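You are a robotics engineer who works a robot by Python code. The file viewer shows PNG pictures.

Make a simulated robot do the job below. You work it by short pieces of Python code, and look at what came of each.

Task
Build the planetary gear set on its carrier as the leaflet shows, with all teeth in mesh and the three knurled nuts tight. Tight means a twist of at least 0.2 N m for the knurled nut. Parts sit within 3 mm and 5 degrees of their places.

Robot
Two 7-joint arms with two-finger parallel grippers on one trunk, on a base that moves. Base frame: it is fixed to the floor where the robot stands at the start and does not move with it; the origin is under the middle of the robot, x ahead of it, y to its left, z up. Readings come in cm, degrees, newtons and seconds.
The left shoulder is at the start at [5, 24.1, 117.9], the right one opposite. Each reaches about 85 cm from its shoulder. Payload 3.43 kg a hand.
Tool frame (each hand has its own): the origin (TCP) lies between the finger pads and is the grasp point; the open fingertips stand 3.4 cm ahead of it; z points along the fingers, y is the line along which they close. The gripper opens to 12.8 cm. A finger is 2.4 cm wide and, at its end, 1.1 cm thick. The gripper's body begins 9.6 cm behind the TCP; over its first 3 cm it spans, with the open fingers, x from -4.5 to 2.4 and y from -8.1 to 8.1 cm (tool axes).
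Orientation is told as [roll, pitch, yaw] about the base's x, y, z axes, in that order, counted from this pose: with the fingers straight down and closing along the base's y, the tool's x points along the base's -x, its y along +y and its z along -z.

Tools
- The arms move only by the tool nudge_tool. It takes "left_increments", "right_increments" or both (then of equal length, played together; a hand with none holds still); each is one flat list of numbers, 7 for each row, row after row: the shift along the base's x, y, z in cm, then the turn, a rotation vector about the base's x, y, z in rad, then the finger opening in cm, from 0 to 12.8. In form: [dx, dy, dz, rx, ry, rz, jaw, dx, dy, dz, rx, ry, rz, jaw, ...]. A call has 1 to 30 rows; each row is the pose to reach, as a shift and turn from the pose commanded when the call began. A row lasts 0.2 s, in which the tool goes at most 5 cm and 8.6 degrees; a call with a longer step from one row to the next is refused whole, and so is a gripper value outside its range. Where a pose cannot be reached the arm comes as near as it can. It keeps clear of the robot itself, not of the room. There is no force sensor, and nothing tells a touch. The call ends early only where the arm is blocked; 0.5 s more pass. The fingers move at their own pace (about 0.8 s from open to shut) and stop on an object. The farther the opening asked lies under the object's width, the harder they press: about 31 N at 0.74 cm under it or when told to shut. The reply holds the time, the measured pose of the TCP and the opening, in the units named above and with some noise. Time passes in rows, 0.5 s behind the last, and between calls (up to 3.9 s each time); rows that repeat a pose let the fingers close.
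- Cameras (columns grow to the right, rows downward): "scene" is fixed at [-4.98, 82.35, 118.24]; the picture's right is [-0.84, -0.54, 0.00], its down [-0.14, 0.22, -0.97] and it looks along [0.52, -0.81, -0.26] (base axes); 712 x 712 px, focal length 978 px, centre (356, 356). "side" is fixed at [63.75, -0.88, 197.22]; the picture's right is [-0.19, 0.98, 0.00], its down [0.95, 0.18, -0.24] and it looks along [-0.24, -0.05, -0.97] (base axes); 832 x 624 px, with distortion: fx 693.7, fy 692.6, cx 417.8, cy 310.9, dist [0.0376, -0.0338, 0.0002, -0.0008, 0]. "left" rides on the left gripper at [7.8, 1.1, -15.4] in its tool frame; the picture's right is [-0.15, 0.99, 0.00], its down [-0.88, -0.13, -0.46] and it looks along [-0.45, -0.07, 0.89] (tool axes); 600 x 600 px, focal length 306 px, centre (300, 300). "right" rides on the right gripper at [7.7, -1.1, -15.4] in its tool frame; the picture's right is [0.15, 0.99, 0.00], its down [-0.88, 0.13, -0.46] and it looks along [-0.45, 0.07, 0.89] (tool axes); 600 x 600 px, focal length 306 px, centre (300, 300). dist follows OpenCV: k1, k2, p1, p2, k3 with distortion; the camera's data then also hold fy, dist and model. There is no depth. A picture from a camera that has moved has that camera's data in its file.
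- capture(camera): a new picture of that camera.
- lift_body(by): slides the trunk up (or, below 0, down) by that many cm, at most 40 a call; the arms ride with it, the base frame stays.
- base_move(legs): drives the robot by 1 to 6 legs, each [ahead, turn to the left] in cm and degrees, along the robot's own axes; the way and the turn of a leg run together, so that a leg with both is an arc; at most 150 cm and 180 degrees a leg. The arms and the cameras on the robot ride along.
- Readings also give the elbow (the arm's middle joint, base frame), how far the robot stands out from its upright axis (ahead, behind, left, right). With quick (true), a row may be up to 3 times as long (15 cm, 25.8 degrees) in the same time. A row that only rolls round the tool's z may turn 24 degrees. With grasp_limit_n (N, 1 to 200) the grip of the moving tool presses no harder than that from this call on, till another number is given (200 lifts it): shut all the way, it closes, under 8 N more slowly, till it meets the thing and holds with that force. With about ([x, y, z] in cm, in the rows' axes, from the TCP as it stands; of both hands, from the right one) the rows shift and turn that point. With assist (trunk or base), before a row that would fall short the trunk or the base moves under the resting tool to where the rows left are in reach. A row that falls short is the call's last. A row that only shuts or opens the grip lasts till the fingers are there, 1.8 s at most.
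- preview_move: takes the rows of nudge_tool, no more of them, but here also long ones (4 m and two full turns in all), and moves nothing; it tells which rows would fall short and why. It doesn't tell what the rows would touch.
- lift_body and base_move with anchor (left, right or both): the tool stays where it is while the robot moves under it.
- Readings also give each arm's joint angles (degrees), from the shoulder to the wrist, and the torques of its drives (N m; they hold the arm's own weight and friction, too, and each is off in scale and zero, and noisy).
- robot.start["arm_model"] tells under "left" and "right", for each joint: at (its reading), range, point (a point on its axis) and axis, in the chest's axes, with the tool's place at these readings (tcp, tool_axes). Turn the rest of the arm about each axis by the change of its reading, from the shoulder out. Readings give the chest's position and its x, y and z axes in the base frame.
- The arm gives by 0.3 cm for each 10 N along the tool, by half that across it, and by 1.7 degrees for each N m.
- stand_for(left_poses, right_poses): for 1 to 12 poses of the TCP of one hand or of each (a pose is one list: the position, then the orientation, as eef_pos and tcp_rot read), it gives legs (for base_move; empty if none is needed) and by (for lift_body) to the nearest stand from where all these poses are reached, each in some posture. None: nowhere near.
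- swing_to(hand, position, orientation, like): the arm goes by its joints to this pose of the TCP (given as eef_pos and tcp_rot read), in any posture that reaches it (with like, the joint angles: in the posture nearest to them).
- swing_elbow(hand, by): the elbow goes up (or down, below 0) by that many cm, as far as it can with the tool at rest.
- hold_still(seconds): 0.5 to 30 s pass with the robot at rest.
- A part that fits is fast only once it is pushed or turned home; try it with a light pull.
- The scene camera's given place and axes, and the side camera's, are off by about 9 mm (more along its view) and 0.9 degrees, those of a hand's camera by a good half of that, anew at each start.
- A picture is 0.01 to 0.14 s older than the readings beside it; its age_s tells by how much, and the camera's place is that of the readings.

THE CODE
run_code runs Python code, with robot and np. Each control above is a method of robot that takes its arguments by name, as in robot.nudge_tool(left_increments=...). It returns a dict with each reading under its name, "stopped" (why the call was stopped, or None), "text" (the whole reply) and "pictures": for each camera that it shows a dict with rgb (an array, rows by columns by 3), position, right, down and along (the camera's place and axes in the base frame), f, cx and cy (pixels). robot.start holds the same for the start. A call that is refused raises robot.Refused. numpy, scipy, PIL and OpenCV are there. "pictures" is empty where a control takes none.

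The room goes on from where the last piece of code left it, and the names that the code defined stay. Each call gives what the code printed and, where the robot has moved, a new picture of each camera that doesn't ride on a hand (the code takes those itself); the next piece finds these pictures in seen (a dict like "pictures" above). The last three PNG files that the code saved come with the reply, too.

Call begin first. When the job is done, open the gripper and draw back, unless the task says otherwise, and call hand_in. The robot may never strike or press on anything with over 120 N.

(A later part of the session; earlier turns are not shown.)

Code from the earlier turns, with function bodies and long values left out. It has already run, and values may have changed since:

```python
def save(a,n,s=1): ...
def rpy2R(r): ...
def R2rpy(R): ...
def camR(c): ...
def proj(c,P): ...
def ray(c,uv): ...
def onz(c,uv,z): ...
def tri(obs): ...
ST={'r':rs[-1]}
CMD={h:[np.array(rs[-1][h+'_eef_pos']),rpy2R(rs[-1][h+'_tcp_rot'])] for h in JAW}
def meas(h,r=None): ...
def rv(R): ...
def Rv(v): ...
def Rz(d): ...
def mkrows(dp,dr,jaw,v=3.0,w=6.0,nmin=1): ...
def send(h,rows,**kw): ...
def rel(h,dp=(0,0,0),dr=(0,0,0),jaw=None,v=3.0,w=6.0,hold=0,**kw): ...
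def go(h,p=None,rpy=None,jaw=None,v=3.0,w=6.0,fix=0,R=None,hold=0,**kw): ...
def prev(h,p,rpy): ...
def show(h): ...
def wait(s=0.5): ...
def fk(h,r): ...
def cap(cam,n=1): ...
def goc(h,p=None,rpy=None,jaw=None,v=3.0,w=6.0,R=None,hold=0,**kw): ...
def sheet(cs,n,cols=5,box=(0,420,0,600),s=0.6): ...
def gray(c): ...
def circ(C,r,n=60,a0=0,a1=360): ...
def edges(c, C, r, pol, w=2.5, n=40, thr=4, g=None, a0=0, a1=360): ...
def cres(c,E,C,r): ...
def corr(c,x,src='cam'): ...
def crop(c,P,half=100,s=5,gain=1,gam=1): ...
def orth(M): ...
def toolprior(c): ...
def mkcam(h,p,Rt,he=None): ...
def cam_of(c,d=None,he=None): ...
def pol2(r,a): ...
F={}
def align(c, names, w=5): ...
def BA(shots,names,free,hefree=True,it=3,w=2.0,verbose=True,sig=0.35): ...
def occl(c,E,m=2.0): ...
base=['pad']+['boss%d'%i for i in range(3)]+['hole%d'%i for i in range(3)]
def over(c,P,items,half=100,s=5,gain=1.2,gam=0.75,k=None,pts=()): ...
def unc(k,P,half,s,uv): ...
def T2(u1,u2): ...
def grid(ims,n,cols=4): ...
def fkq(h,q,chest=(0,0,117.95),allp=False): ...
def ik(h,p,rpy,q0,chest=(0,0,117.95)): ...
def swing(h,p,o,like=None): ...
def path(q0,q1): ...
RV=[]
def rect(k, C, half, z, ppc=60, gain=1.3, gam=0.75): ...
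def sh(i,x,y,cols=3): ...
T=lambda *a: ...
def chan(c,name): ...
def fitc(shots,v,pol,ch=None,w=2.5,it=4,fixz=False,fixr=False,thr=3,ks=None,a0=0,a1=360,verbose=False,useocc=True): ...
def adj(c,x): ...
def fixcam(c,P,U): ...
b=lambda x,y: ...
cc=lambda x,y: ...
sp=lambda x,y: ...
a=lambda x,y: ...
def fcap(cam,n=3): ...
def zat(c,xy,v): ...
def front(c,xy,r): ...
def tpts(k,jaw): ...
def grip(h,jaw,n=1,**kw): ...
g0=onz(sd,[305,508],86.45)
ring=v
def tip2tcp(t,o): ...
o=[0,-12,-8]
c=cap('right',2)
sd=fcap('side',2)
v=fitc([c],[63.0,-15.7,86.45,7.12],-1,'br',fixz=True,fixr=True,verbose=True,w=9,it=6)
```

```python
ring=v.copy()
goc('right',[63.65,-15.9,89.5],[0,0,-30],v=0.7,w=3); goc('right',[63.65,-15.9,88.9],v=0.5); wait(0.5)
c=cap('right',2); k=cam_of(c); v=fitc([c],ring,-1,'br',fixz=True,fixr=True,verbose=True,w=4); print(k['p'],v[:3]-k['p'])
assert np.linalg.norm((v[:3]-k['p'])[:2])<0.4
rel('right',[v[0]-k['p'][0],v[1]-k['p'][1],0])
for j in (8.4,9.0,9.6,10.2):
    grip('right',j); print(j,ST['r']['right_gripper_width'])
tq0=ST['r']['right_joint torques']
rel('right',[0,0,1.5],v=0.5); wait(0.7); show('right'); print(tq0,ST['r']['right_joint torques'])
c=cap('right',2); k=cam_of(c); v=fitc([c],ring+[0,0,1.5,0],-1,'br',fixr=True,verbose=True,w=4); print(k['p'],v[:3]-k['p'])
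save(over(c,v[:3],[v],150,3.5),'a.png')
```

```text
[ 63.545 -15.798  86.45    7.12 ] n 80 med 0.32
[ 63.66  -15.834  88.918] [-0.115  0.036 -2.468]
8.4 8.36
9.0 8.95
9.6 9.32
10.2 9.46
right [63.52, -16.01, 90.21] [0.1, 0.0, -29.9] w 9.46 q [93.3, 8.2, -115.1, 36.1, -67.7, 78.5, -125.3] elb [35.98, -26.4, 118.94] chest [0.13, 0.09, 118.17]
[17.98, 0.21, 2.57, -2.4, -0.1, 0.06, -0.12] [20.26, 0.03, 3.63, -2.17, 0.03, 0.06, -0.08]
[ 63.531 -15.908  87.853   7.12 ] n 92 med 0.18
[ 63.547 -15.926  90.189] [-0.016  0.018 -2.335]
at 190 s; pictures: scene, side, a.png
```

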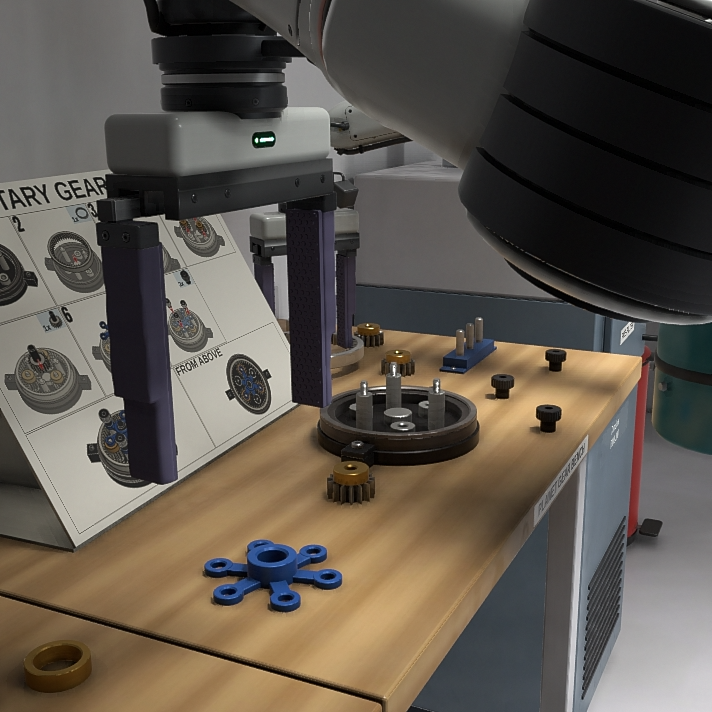

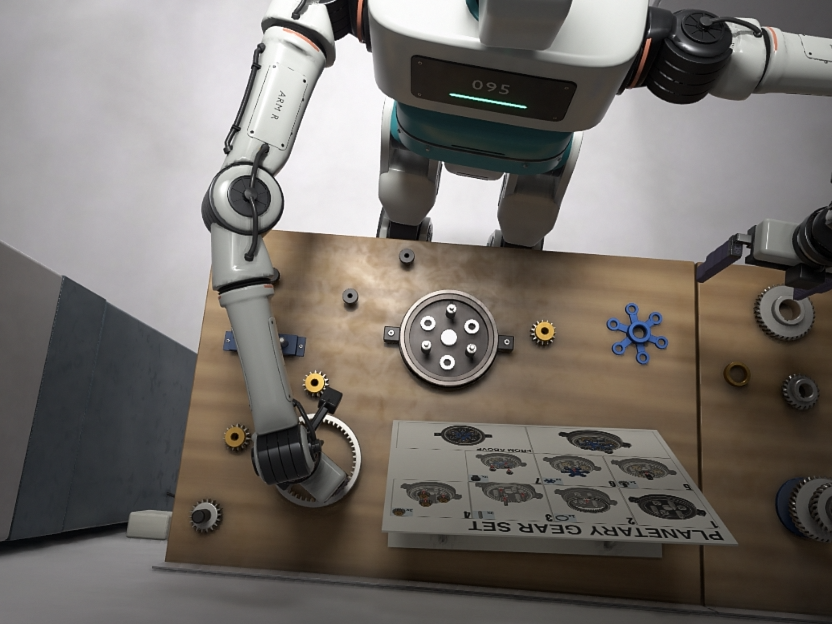

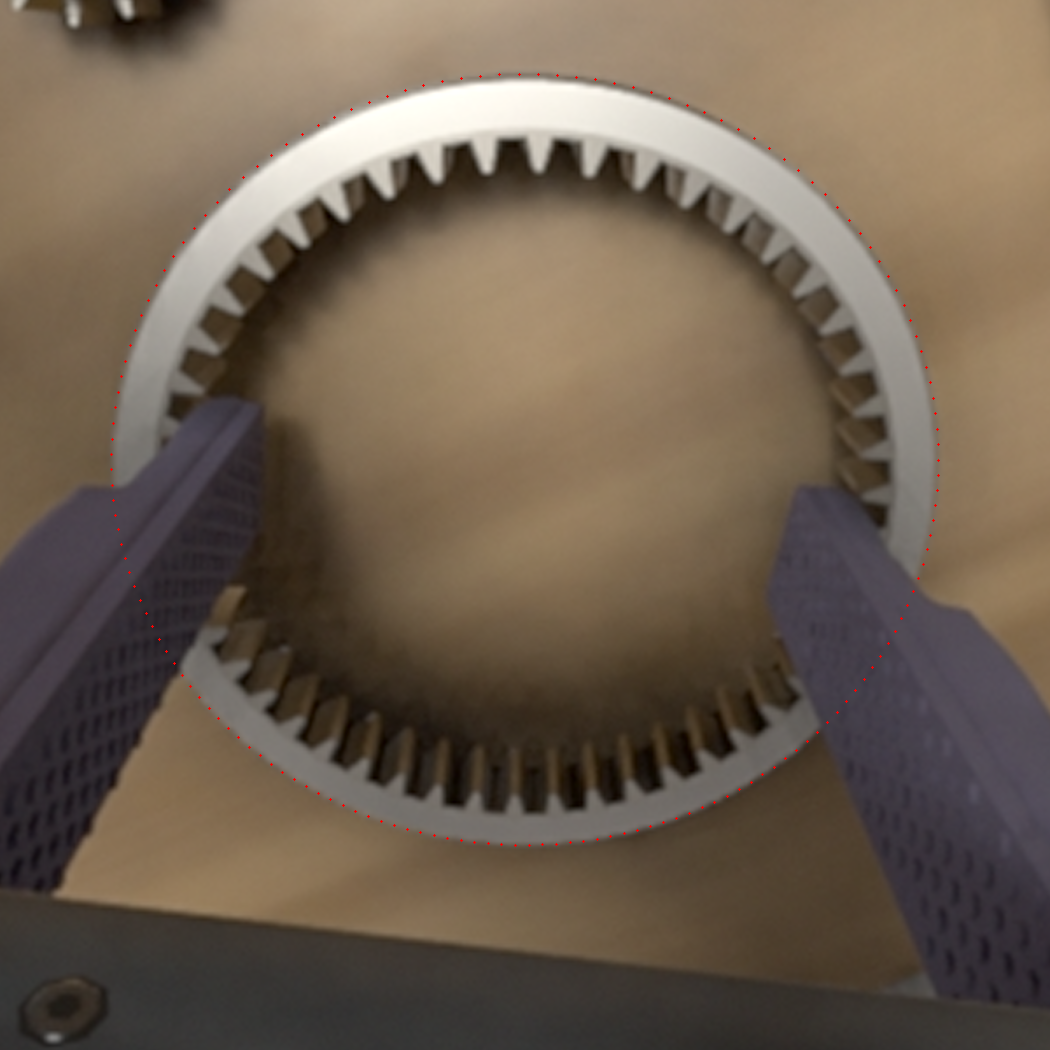

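```python
ctr=np.mean([F['boss%d'%i][0][:2] for i in range(3)],0); a0=np.mean([(np.degrees(np.arctan2(*(F['boss%d'%i][0][:2]-ctr)[::-1]))-120*i+180)%360-180 for i in range(3)]); print(ctr,a0)
LOC=list(base)+['post0','post1','post2','nutA','nutB']
def locate(h,n=2,feats=None,al=None,q=False,w=1.5):
    c=cap(h,n); feats=feats or LOC
    align(c,al or [f for f in feats if f[:3] in('pad','bos','hol')] or feats,3)
    ob=BA([c],feats,[],hefree=False,it=2,w=w,verbose=False); k=cam_of(c)
    e=np.concatenate([cres(k,E,F[n][0][:3],F[n][0][3]) for j,n,E in ob]); c['ob']=ob
    if not q: print('loc',k['p'],R2rpy(k['R']),'cmd',CMD[h][0],'n',len(e),'med %.2f'%np.median(abs(e)),'d',c['d'][:3])
    return c,k
goc('right',[63,-16,97.5],v=1.2); goc('right',[48,-14,97.5],v=1.5); goc('right',np.r_[ctr,97.5],[0,0,a0],v=1.5,w=4); wait(0.7)
c,k=locate('right')
v=fitc([c],np.r_[k['p']-[0,0,2.34],7.12],-1,'br',fixr=True,verbose=True,w=2); print(v[:3]-k['p'])
save(over(c,v[:3],[v]+LOC,150,3.5),'a.png')
```

```text
[40.653  0.95 ] 6.460048430605421
loc [40.774  0.822 97.419] [-0.126 -0.     6.314] cmd [40.653  0.95  97.5  ] n 236 med 0.10 d [ 0.003 -0.048  0.007]
[40.768  0.816 95.041  7.12 ] n 33 med 0.13
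[-0.006 -0.006 -2.378]
at 200 s; pictures: scene, side, a.png
```

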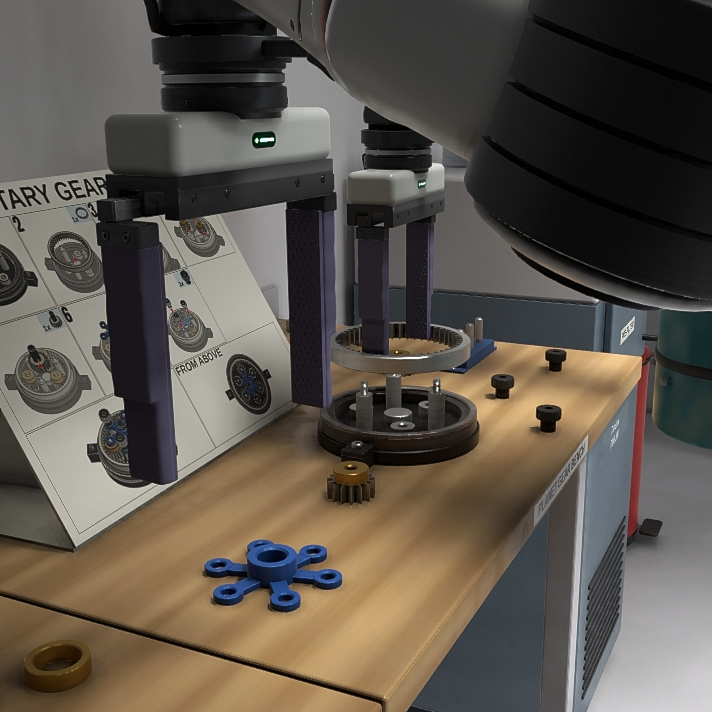

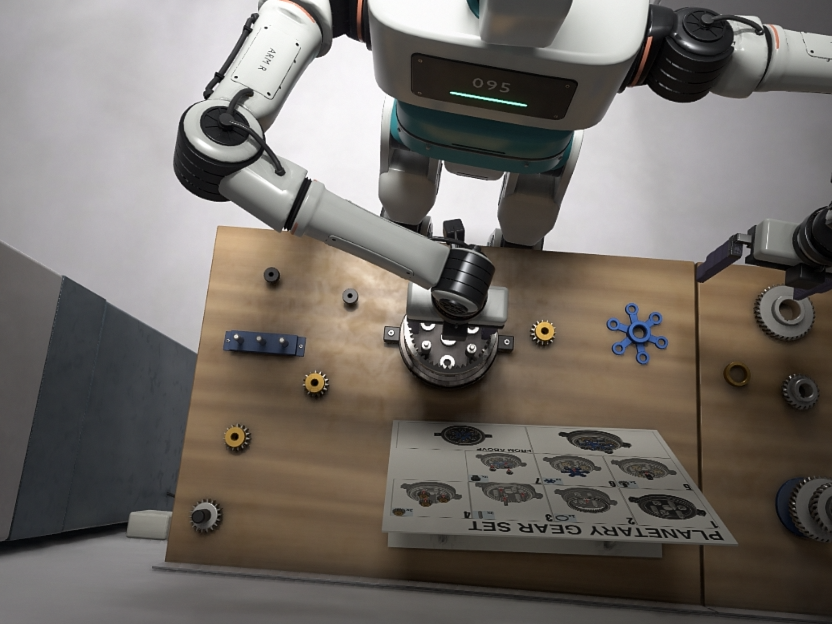

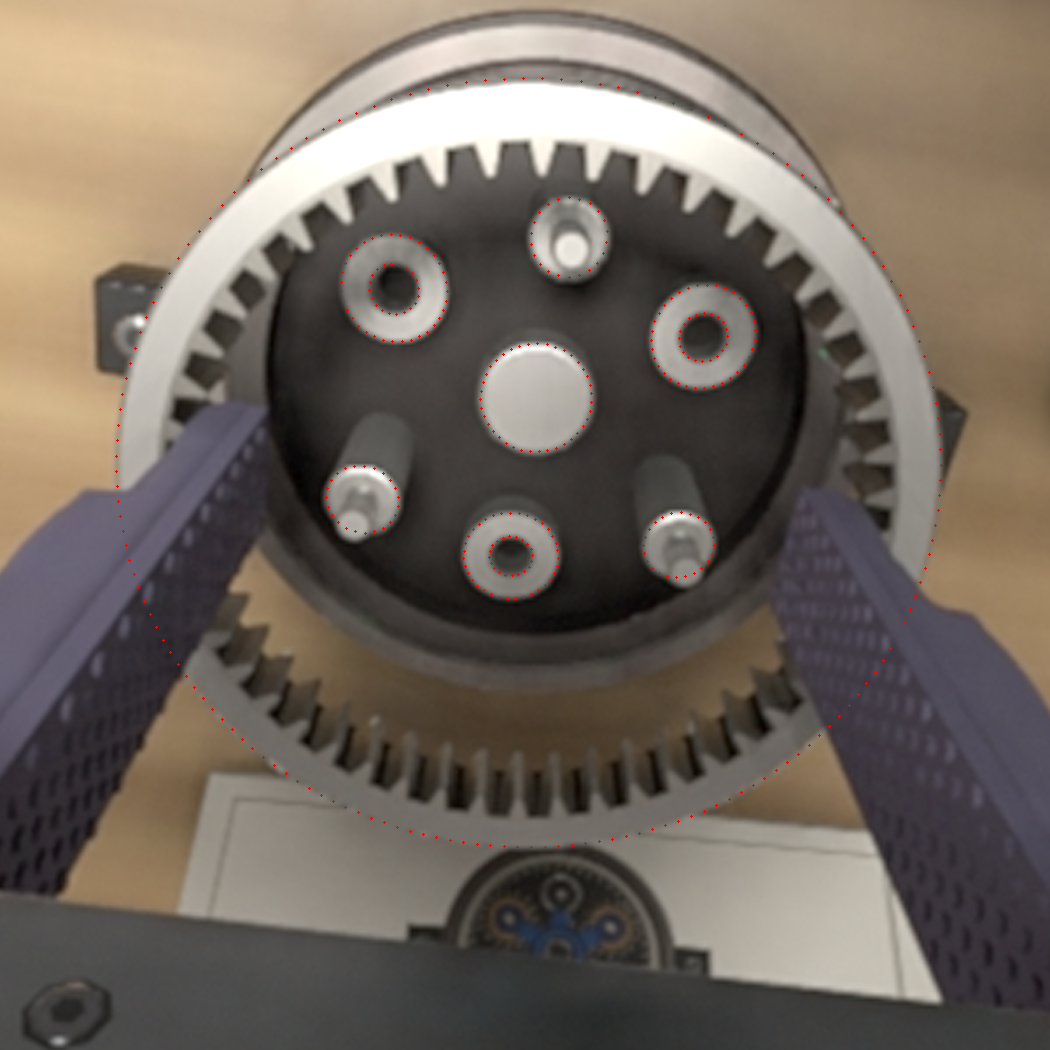

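```python
def servo(h,p,R=None,tol=0.025,n=5,feats=None,zt=0.06,gain=1.0,wt=0.5):
    p=np.array(p,float)
    for i in range(n+1):
        c,k=locate(h,feats=feats,q=True); e=p-k['p']; er=np.zeros(3) if R is None else rv(R@k['R'].T)
        print('  err',e,np.degrees(er),'n',sum(len(E) for _,_,E in c['ob']))
        if (np.linalg.norm(e[:2])<tol and abs(e[2])<zt and np.degrees(np.linalg.norm(er))<0.4) or i==n: break
        assert np.linalg.norm(e)<0.8
        rel(h,e*gain,er*(np.degrees(np.linalg.norm(er))>0.25),hold=1)
        if wt: wait(wt)
    return c,k
Rg=rpy2R([0,0,a0])
rel('right',np.r_[ctr,95.0]-k['p'],v=0.8); wait(0.5); c,k=servo('right',np.r_[ctr,95.0],Rg,tol=0.06,zt=0.2)
rel('right',np.r_[ctr,92.3]-k['p'],v=0.6); wait(0.5); c,k=servo('right',np.r_[ctr,92.3],Rg)
save(over(c,k['p']-[0,0,2.38],[np.r_[k['p']-[0,0,2.38],7.12]]+LOC,150,3.5),'a.png')
cs=fcap('scene',3); save(crop(cs,np.r_[ctr,88.5],100,5,1.2,0.7)[0][200:850],'b.png')
```

```text
err [ 0.162 -0.194  0.106] [ 0.112 -0.014  0.152] n 230
  err [-0.071 -0.08   0.088] [0.113 0.024 0.129] n 227
  err [-0.016 -0.    -0.039] [ 0.103 -0.014  0.128] n 229
  err [ 0.002  0.091 -0.058] [0.067 0.05  0.138] n 217
  err [ 0.046  0.01  -0.035] [0.166 0.017 0.113] n 214
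  err [-0.04   0.098  0.114] [0.081 0.045 0.166] n 217
  err [-0.083 -0.04  -0.009] [0.115 0.08  0.12 ] n 218
  err [ 0.111 -0.008 -0.04 ] [0.061 0.033 0.116] n 216
  err [ 0.098 -0.006  0.072] [0.061 0.058 0.119] n 218
at 220 s; pictures: scene, side, a.png, b.png
```

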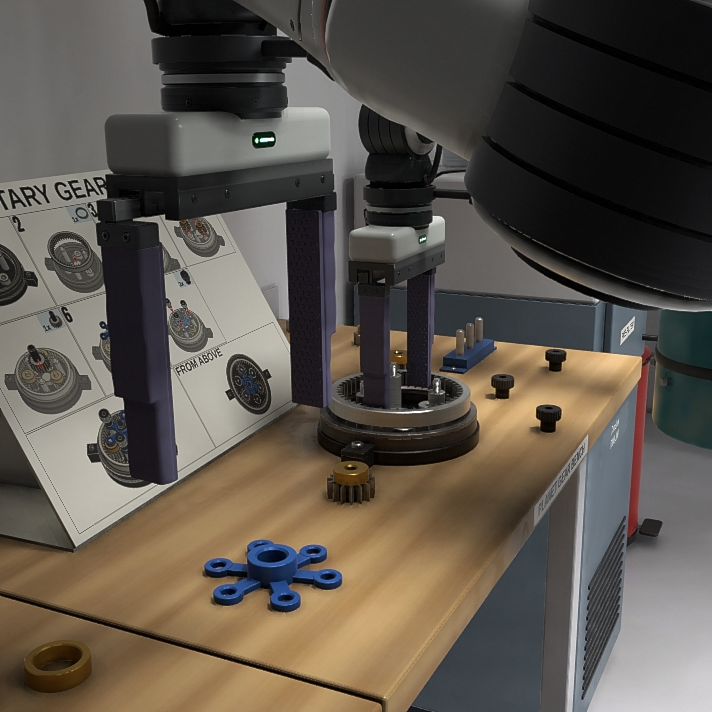

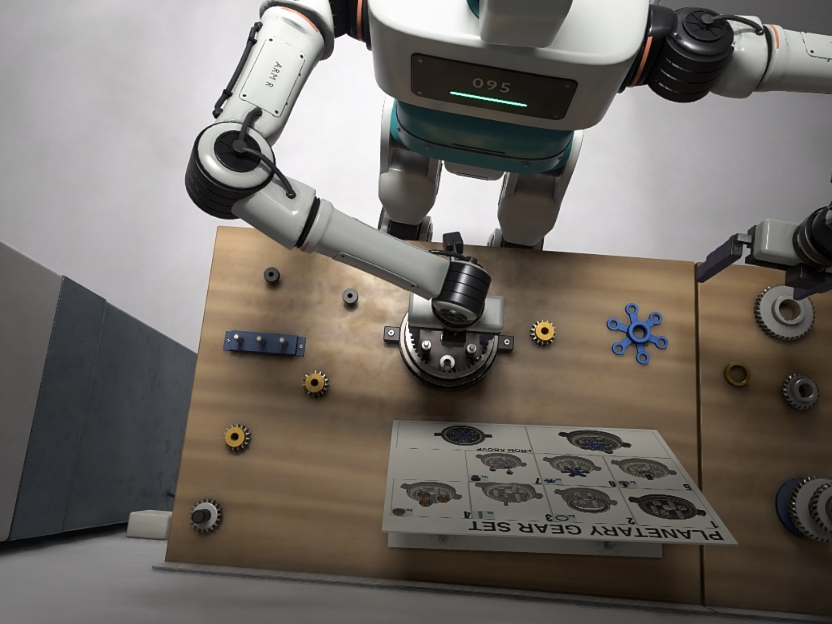

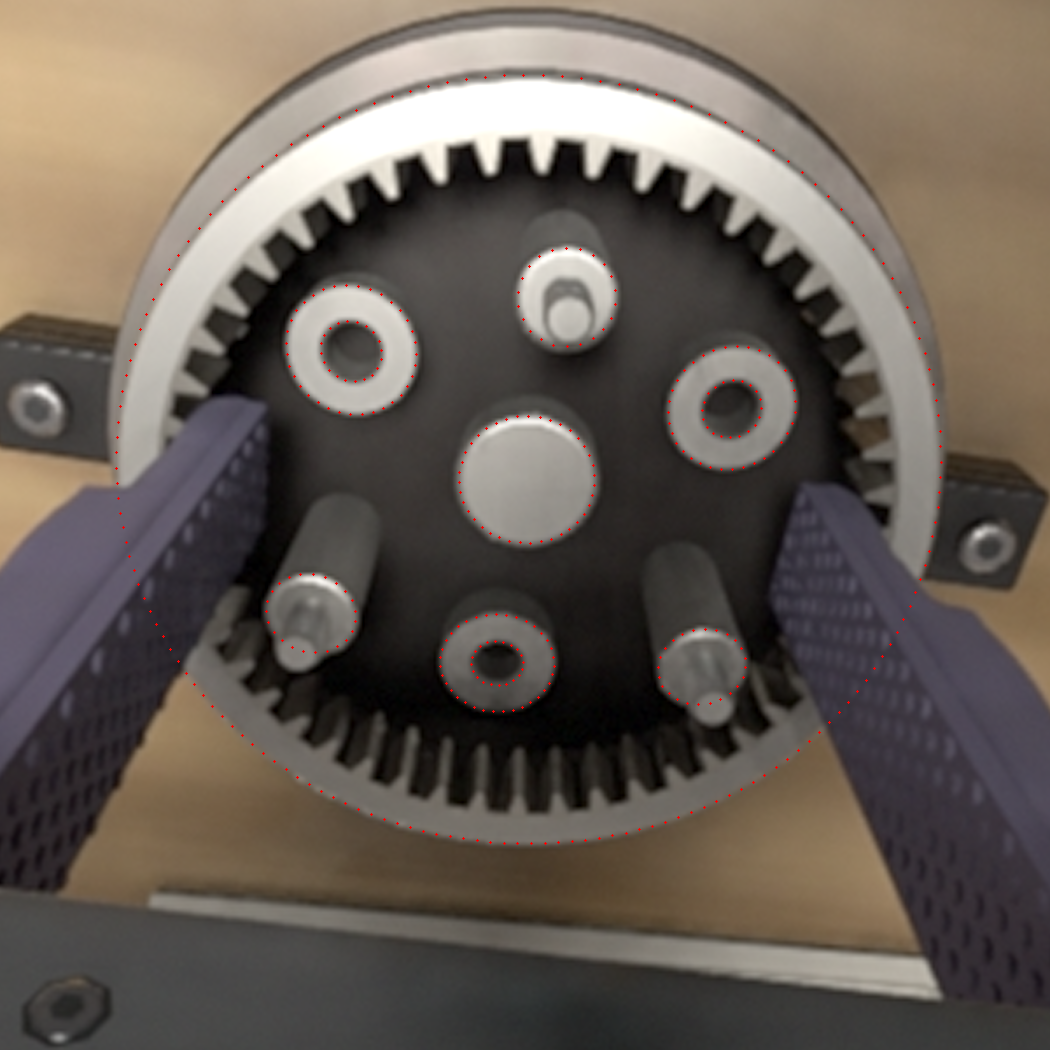

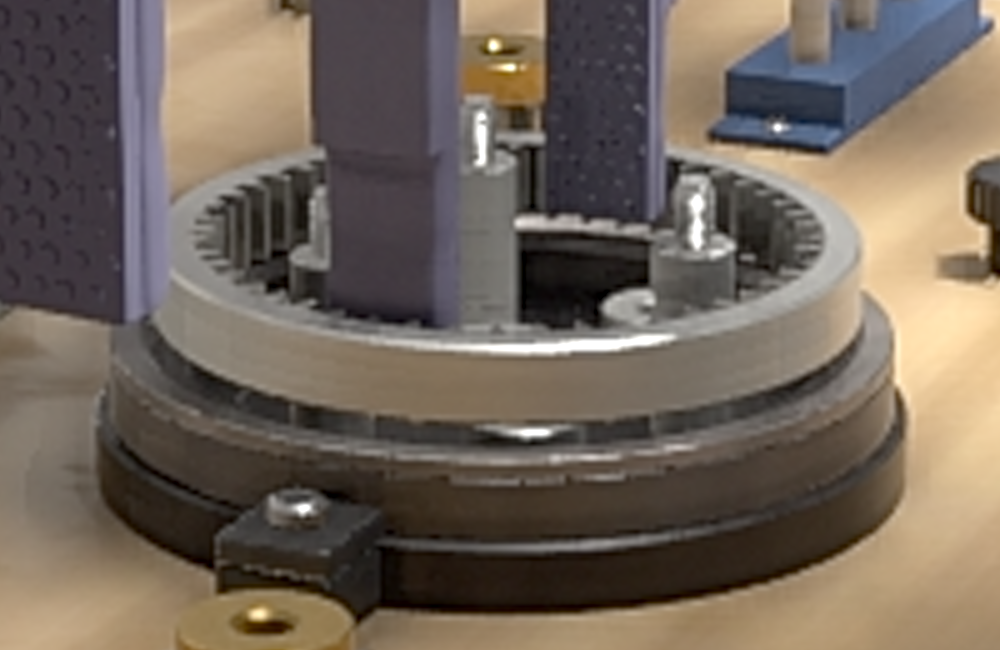

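```python
def lp(tag,h='right'):
    c,k=locate(h,n=1,q=True); r=ST['r']; print(tag,k['p']-CMD[h][0],np.degrees(rv(k['R']@CMD[h][1].T)),'fk',c['fp']-CMD[h][0],r['chest position'],r[h+'_joint angles']); return k
for i in range(3): wait(1.0); lp('hold')
for i in range(5): rel('right',[0,0,0]); lp('zero')
for i in range(4): rel('right',[0.05,0,0]); lp('+x')
for i in range(4): rel('right',[-0.05,0,0]); lp('-x')
for i in range(2): wait(2.0); lp('hold')
```

```text
hold [-0.087 -0.    -0.276] [-0.06  -0.053 -0.123] fk [-0.091  0.05  -0.252] [0.04, -0.0, 118.47] [106.4, 7.9, -113.0, 96.6, -75.2, 68.4, -103.8]
hold [-0.086 -0.001 -0.277] [-0.064 -0.051 -0.121] fk [-0.091  0.05  -0.252] [0.04, -0.0, 118.47] [106.4, 7.9, -113.0, 96.6, -75.2, 68.4, -103.8]
hold [-0.086 -0.    -0.276] [-0.059 -0.058 -0.12 ] fk [-0.091  0.05  -0.252] [0.04, -0.0, 118.47] [106.4, 7.9, -113.0, 96.6, -75.2, 68.4, -103.8]
zero [-0.086 -0.    -0.277] [-0.066 -0.052 -0.122] fk [-0.091  0.05  -0.252] [0.04, -0.0, 118.47] [106.4, 7.9, -113.0, 96.6, -75.2, 68.4, -103.8]
zero [-0.088 -0.001 -0.275] [-0.063 -0.056 -0.122] fk [-0.091  0.05  -0.252] [0.04, -0.0, 118.47] [106.4, 7.9, -113.0, 96.6, -75.2, 68.4, -103.8]
zero [-0.085 -0.    -0.278] [-0.064 -0.052 -0.121] fk [-0.091  0.05  -0.252] [0.04, -0.0, 118.47] [106.4, 7.9, -113.0, 96.6, -75.2, 68.4, -103.8]
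zero [-0.086 -0.001 -0.276] [-0.064 -0.054 -0.122] fk [-0.091  0.05  -0.252] [0.04, -0.0, 118.47] [106.4, 7.9, -113.0, 96.6, -75.2, 68.4, -103.8]
zero [-0.086 -0.    -0.277] [-0.068 -0.051 -0.123] fk [-0.091  0.05  -0.252] [0.04, -0.0, 118.47] [106.4, 7.9, -113.0, 96.6, -75.2, 68.4, -103.8]
+x [-0.131 -0.001 -0.268] [-0.06  -0.063 -0.112] fk [-0.141  0.05  -0.252] [0.04, -0.0, 118.47] [106.4, 7.9, -113.0, 96.6, -75.2, 68.4, -103.8]
+x [ 0.014 -0.057 -0.218] [-0.073 -0.046 -0.168] fk [ 0.017 -0.022 -0.198] [0.05, -0.0, 118.47] [106.4, 8.0, -113.0, 96.3, -75.1, 68.5, -104.2]
+x [-0.068 -0.035 -0.221] [-0.077 -0.038 -0.141] fk [-0.043 -0.022 -0.198] [0.04, -0.0, 118.47] [106.4, 8.0, -113.0, 96.3, -75.1, 68.5, -104.2]
+x [ 0.017  0.012 -0.317] [-0.024 -0.06  -0.177] fk [ 0.048  0.038 -0.28 ] [0.05, -0.0, 118.47] [106.2, 7.9, -113.0, 95.9, -75.1, 68.5, -104.3]
-x [-0.044 -0.042 -0.298] [-0.033 -0.027 -0.116] fk [ 0.018 -0.024 -0.243] [0.04, -0.0, 118.47] [106.3, 8.0, -113.0, 96.2, -75.2, 68.5, -104.2]
-x [ 0.028 -0.043 -0.289] [-0.039 -0.027 -0.128] fk [ 0.065 -0.024 -0.247] [0.04, -0.0, 118.47] [106.3, 8.0, -113.0, 96.2, -75.2, 68.5, -104.2]
-x [-0.017 -0.1   -0.266] [-0.026 -0.052 -0.128] fk [-0.034 -0.039 -0.272] [0.04, -0.0, 118.47] [106.3, 8.1, -113.0, 96.5, -75.2, 68.4, -104.1]
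-x [-0.037 -0.091 -0.215] [-0.042 -0.034 -0.154] fk [-0.012 -0.084 -0.227] [0.04, -0.0, 118.47] [106.4, 8.1, -113.0, 96.6, -75.2, 68.5, -103.9]
hold [-0.017 -0.091 -0.2  ] [-0.025 -0.045 -0.132] fk [-0.012 -0.084 -0.227] [0.04, -0.0, 118.47] [106.4, 8.1, -113.0, 96.6, -75.2, 68.5, -104.0]
hold [-0.017 -0.092 -0.201] [-0.025 -0.04  -0.129] fk [-0.012 -0.084 -0.227] [0.04, -0.0, 118.47] [106.4, 8.1, -113.0, 96.6, -75.2, 68.5, -104.0]
at 243 s; pictures: scene, side
```

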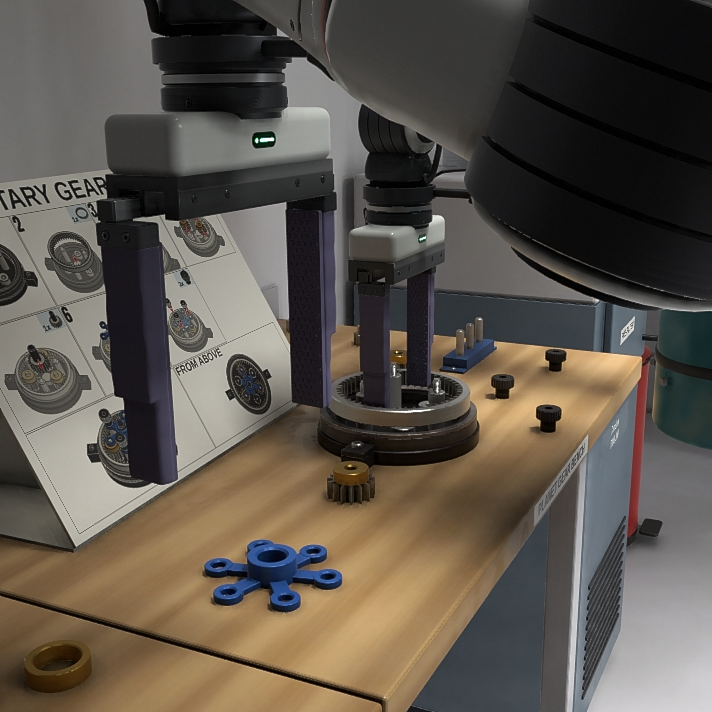

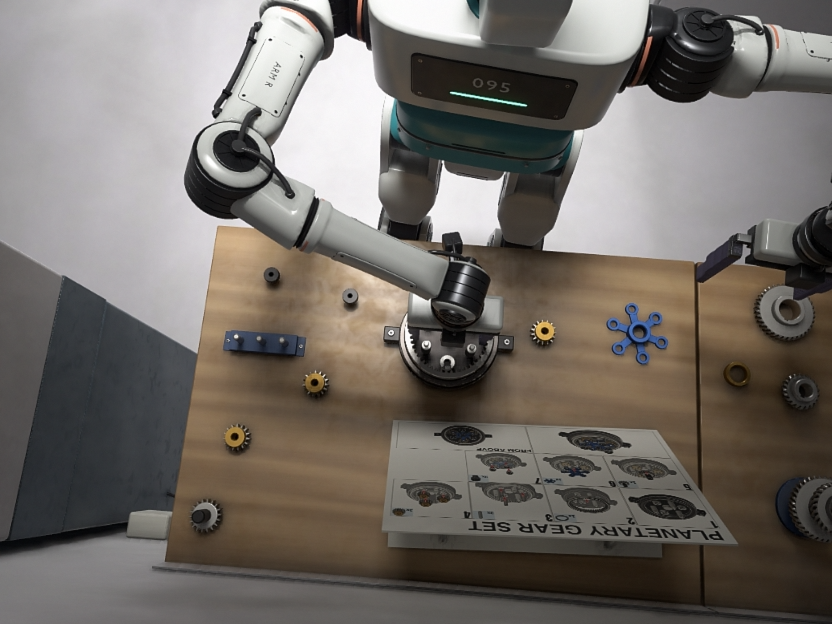

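```python
for z in (92.2,91.95,91.7,91.5,91.35):
    goc('right',np.r_[ctr+[0.04,0.03],z],v=0.15); c,k=locate('right',q=True)
    print(z,k['p'],k['p']-CMD['right'][0],R2rpy(k['R']),ST['r']['right_joint torques'])
    if k['p'][2]-z>0.05: break
save(over(c,k['p']-[0,0,2.38],[np.r_[k['p']-[0,0,2.38],7.12]]+LOC,150,3.5),'a.png')
cs=fcap('scene',3); save(crop(cs,np.r_[ctr,88.5],100,5,1.2,0.7)[0][200:850],'b.png')
```

```text
92.2 [40.632  0.955 92.017] [-0.062 -0.025 -0.183] [-0.059 -0.047  6.304] [14.39, 1.64, 5.75, -1.83, 0.0, 0.03, -0.1]
91.95 [40.665  0.962 91.779] [-0.029 -0.019 -0.171] [-0.059 -0.028  6.316] [14.6, 1.57, 5.88, -1.85, 0.0, -0.02, -0.11]
91.7 [40.684  0.96  91.469] [-0.009 -0.02  -0.231] [ 0.024 -0.066  6.356] [14.33, 2.73, 5.99, -1.91, 0.14, -0.01, -0.1]
91.5 [40.707  0.913 91.452] [ 0.013 -0.067 -0.048] [ 0.104 -0.001  6.293] [13.15, 1.42, 4.94, -0.63, 0.19, 0.09, -0.03]
91.35 [40.689  0.886 91.447] [-0.004 -0.094  0.097] [ 0.095 -0.039  6.346] [12.53, 0.8, 3.84, -0.77, 0.14, 0.03, 0.0]
at 252 s; pictures: scene, side, a.png, b.png
```

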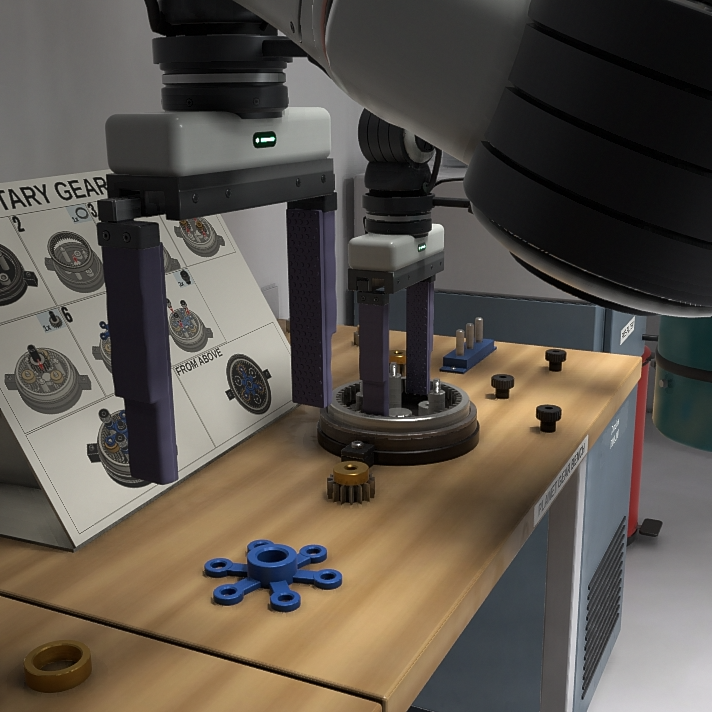

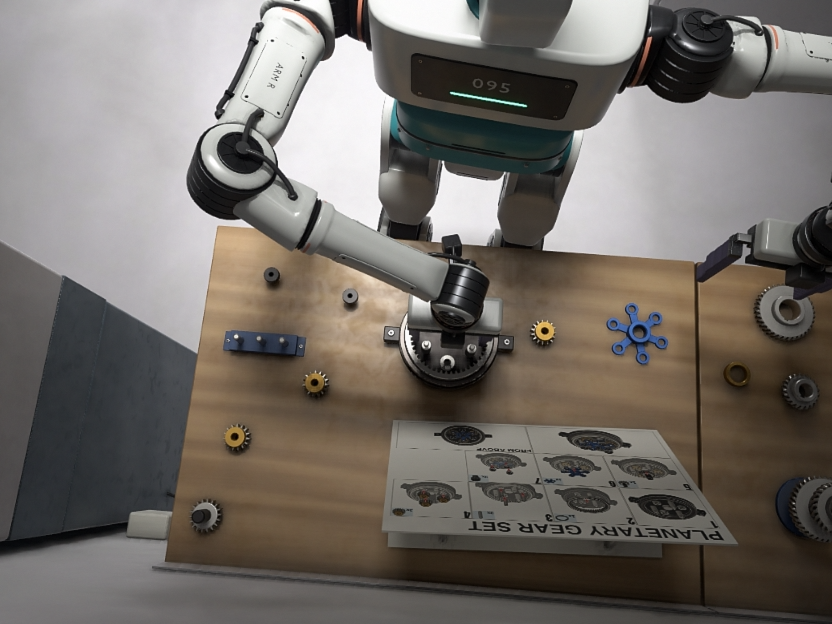

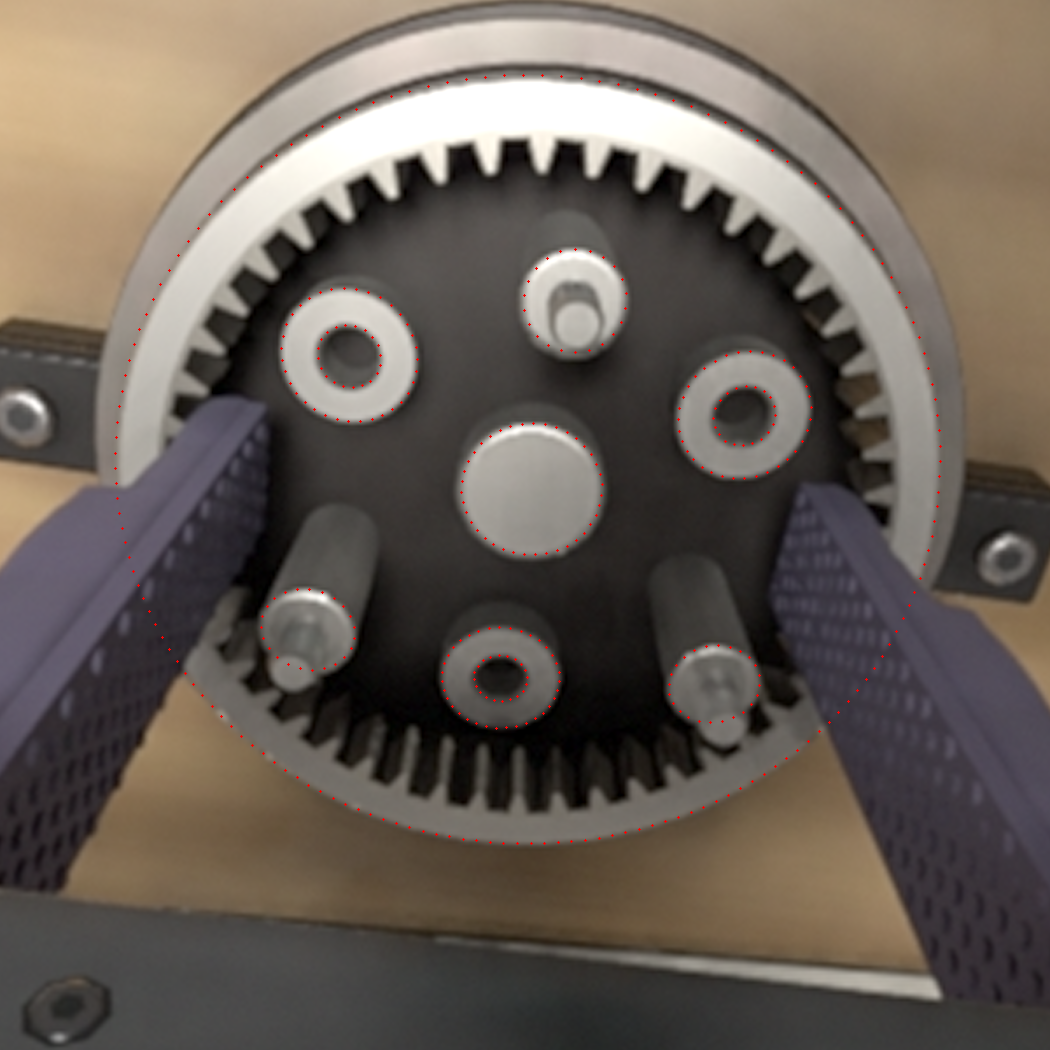

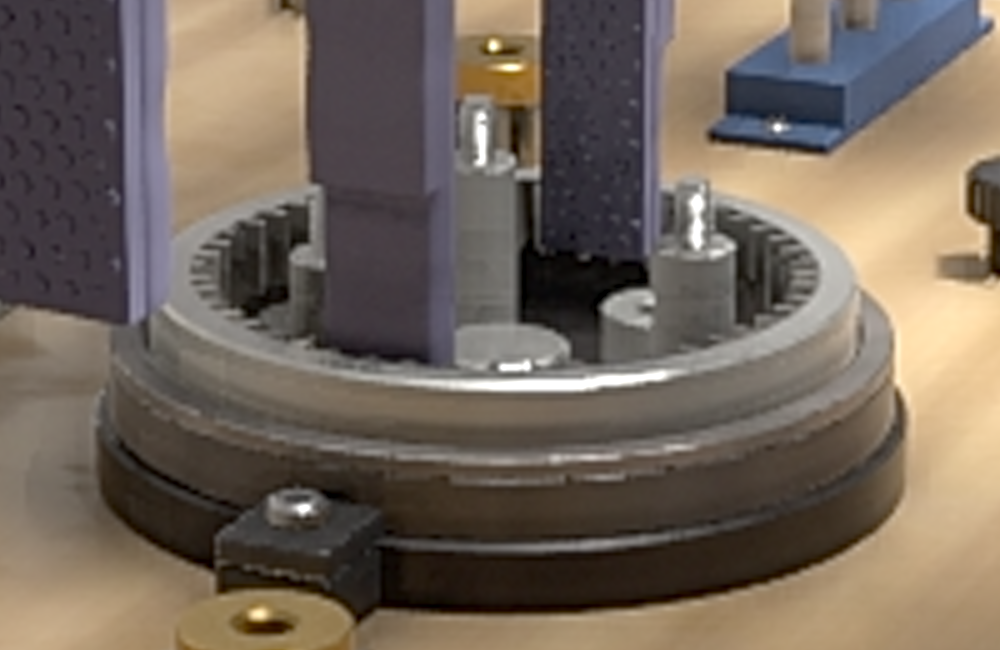

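```python
goc('right',np.r_[ctr+[0.0,0.08],91.52],v=0.15); c,k=locate('right')
grip('right',8.9); rel('right',[0,0,6.5],v=0.8); wait(0.5)
c,k=locate('right'); c1=c
v=fitc([c],np.r_[ctr,89.07,7.05],-1,None,verbose=True,w=2)
save(over(c,v[:3],[v],130,4),'a.png')
goc('right',[44,-16,98],[0,0,-30],jaw=4); PV=[]
for p,o in [([46.5,-25,96],[0,0,-83]),([47,-30,96],[0,0,-83]),([47,-28.5,96],[0,0,7])]:
    goc('right',p,o); wait(0.5); PV.append(cap('right',2))
grid([crop(cam_of(c),[46.87,-28.5,88.5],70,4)[0] for c in PV],'b.png',3)
```

```text
loc [40.647  0.92  91.447] [ 0.078 -0.079  6.277] cmd [40.653  1.03  91.52 ] n 217 med 0.23 d [-0.048  0.07   0.002]
loc [40.639  0.974 98.027] [ 0.093 -0.015  6.335] cmd [40.653  1.03  98.02 ] n 236 med 0.11 d [-0.072  0.019 -0.031]
[ 1323.312   344.258 -4122.847  1258.349] n 99 med 0.13
at 268 s; pictures: scene, side, a.png, b.png
```

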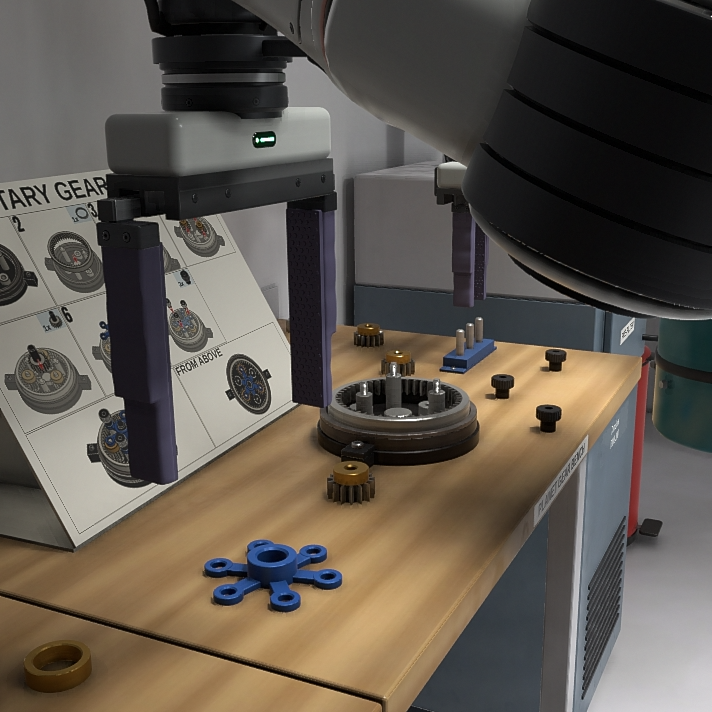

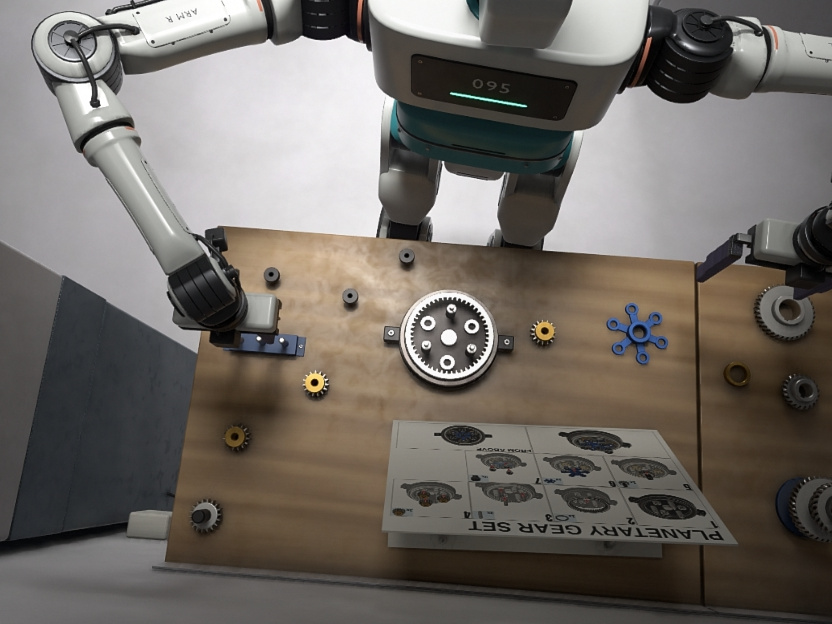

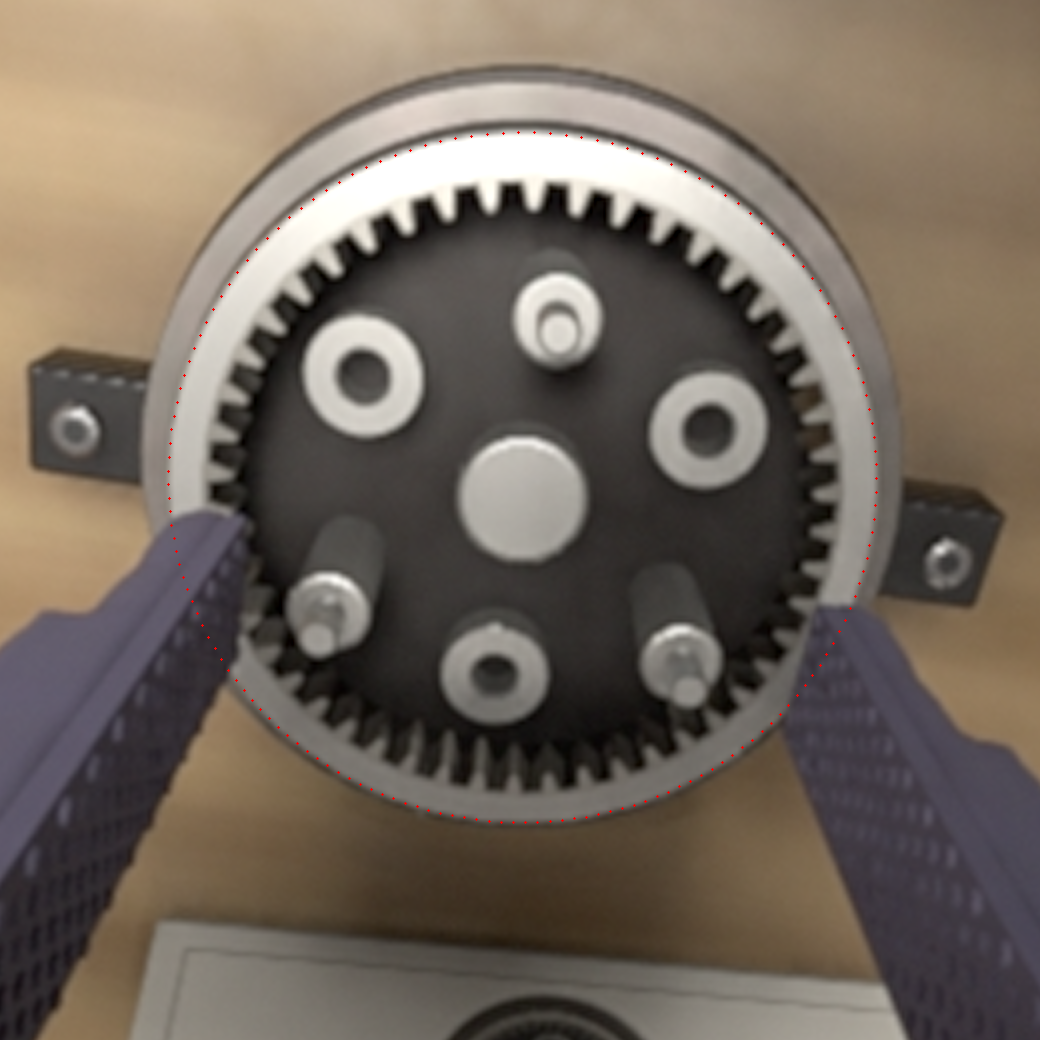

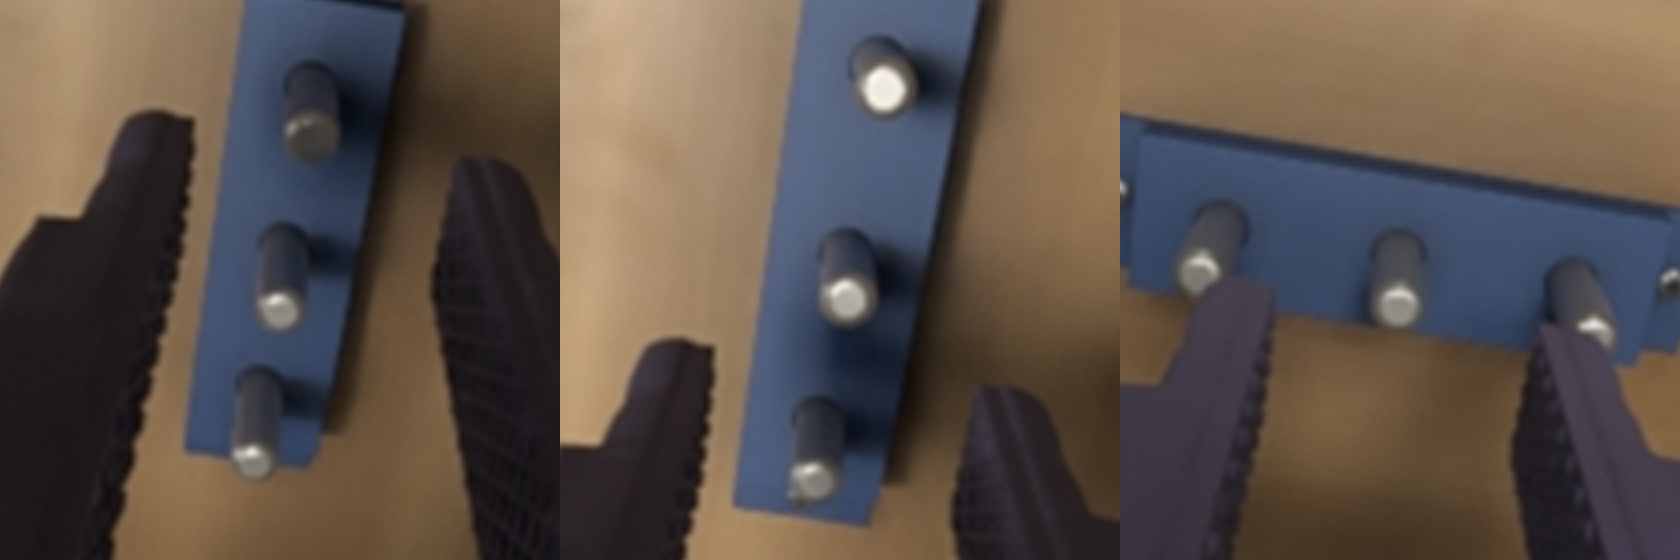

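```python
print(fitc([c1],np.r_[ctr,89.07,7.05],-1,None,fixz=True,w=2))
PIN=[]
for p in ([46.49,-24.93],[46.87,-28.5],[47.27,-32.1]):
    v=fitc(PV+[RV[i] for i in (2,3,4,5,8)],np.r_[p,89.85,0.36],-1,w=2.5,verbose=True,thr=8,it=5); PIN.append(v)
grid([over(c,[46.87,-28.5,89],PIN,70,4) for c in PV+[RV[i] for i in (2,3,5)]],'b.png',3)
```

```text
[40.652  0.959 89.07   7.072]
[ 46.542 -24.872  89.871   0.328] n 86 med 0.27
[ 46.921 -28.52   89.727   0.333] n 123 med 0.46
[ 47.274 -32.096  89.748   0.363] n 103 med 0.43
at 268 s; pictures: b.png
```

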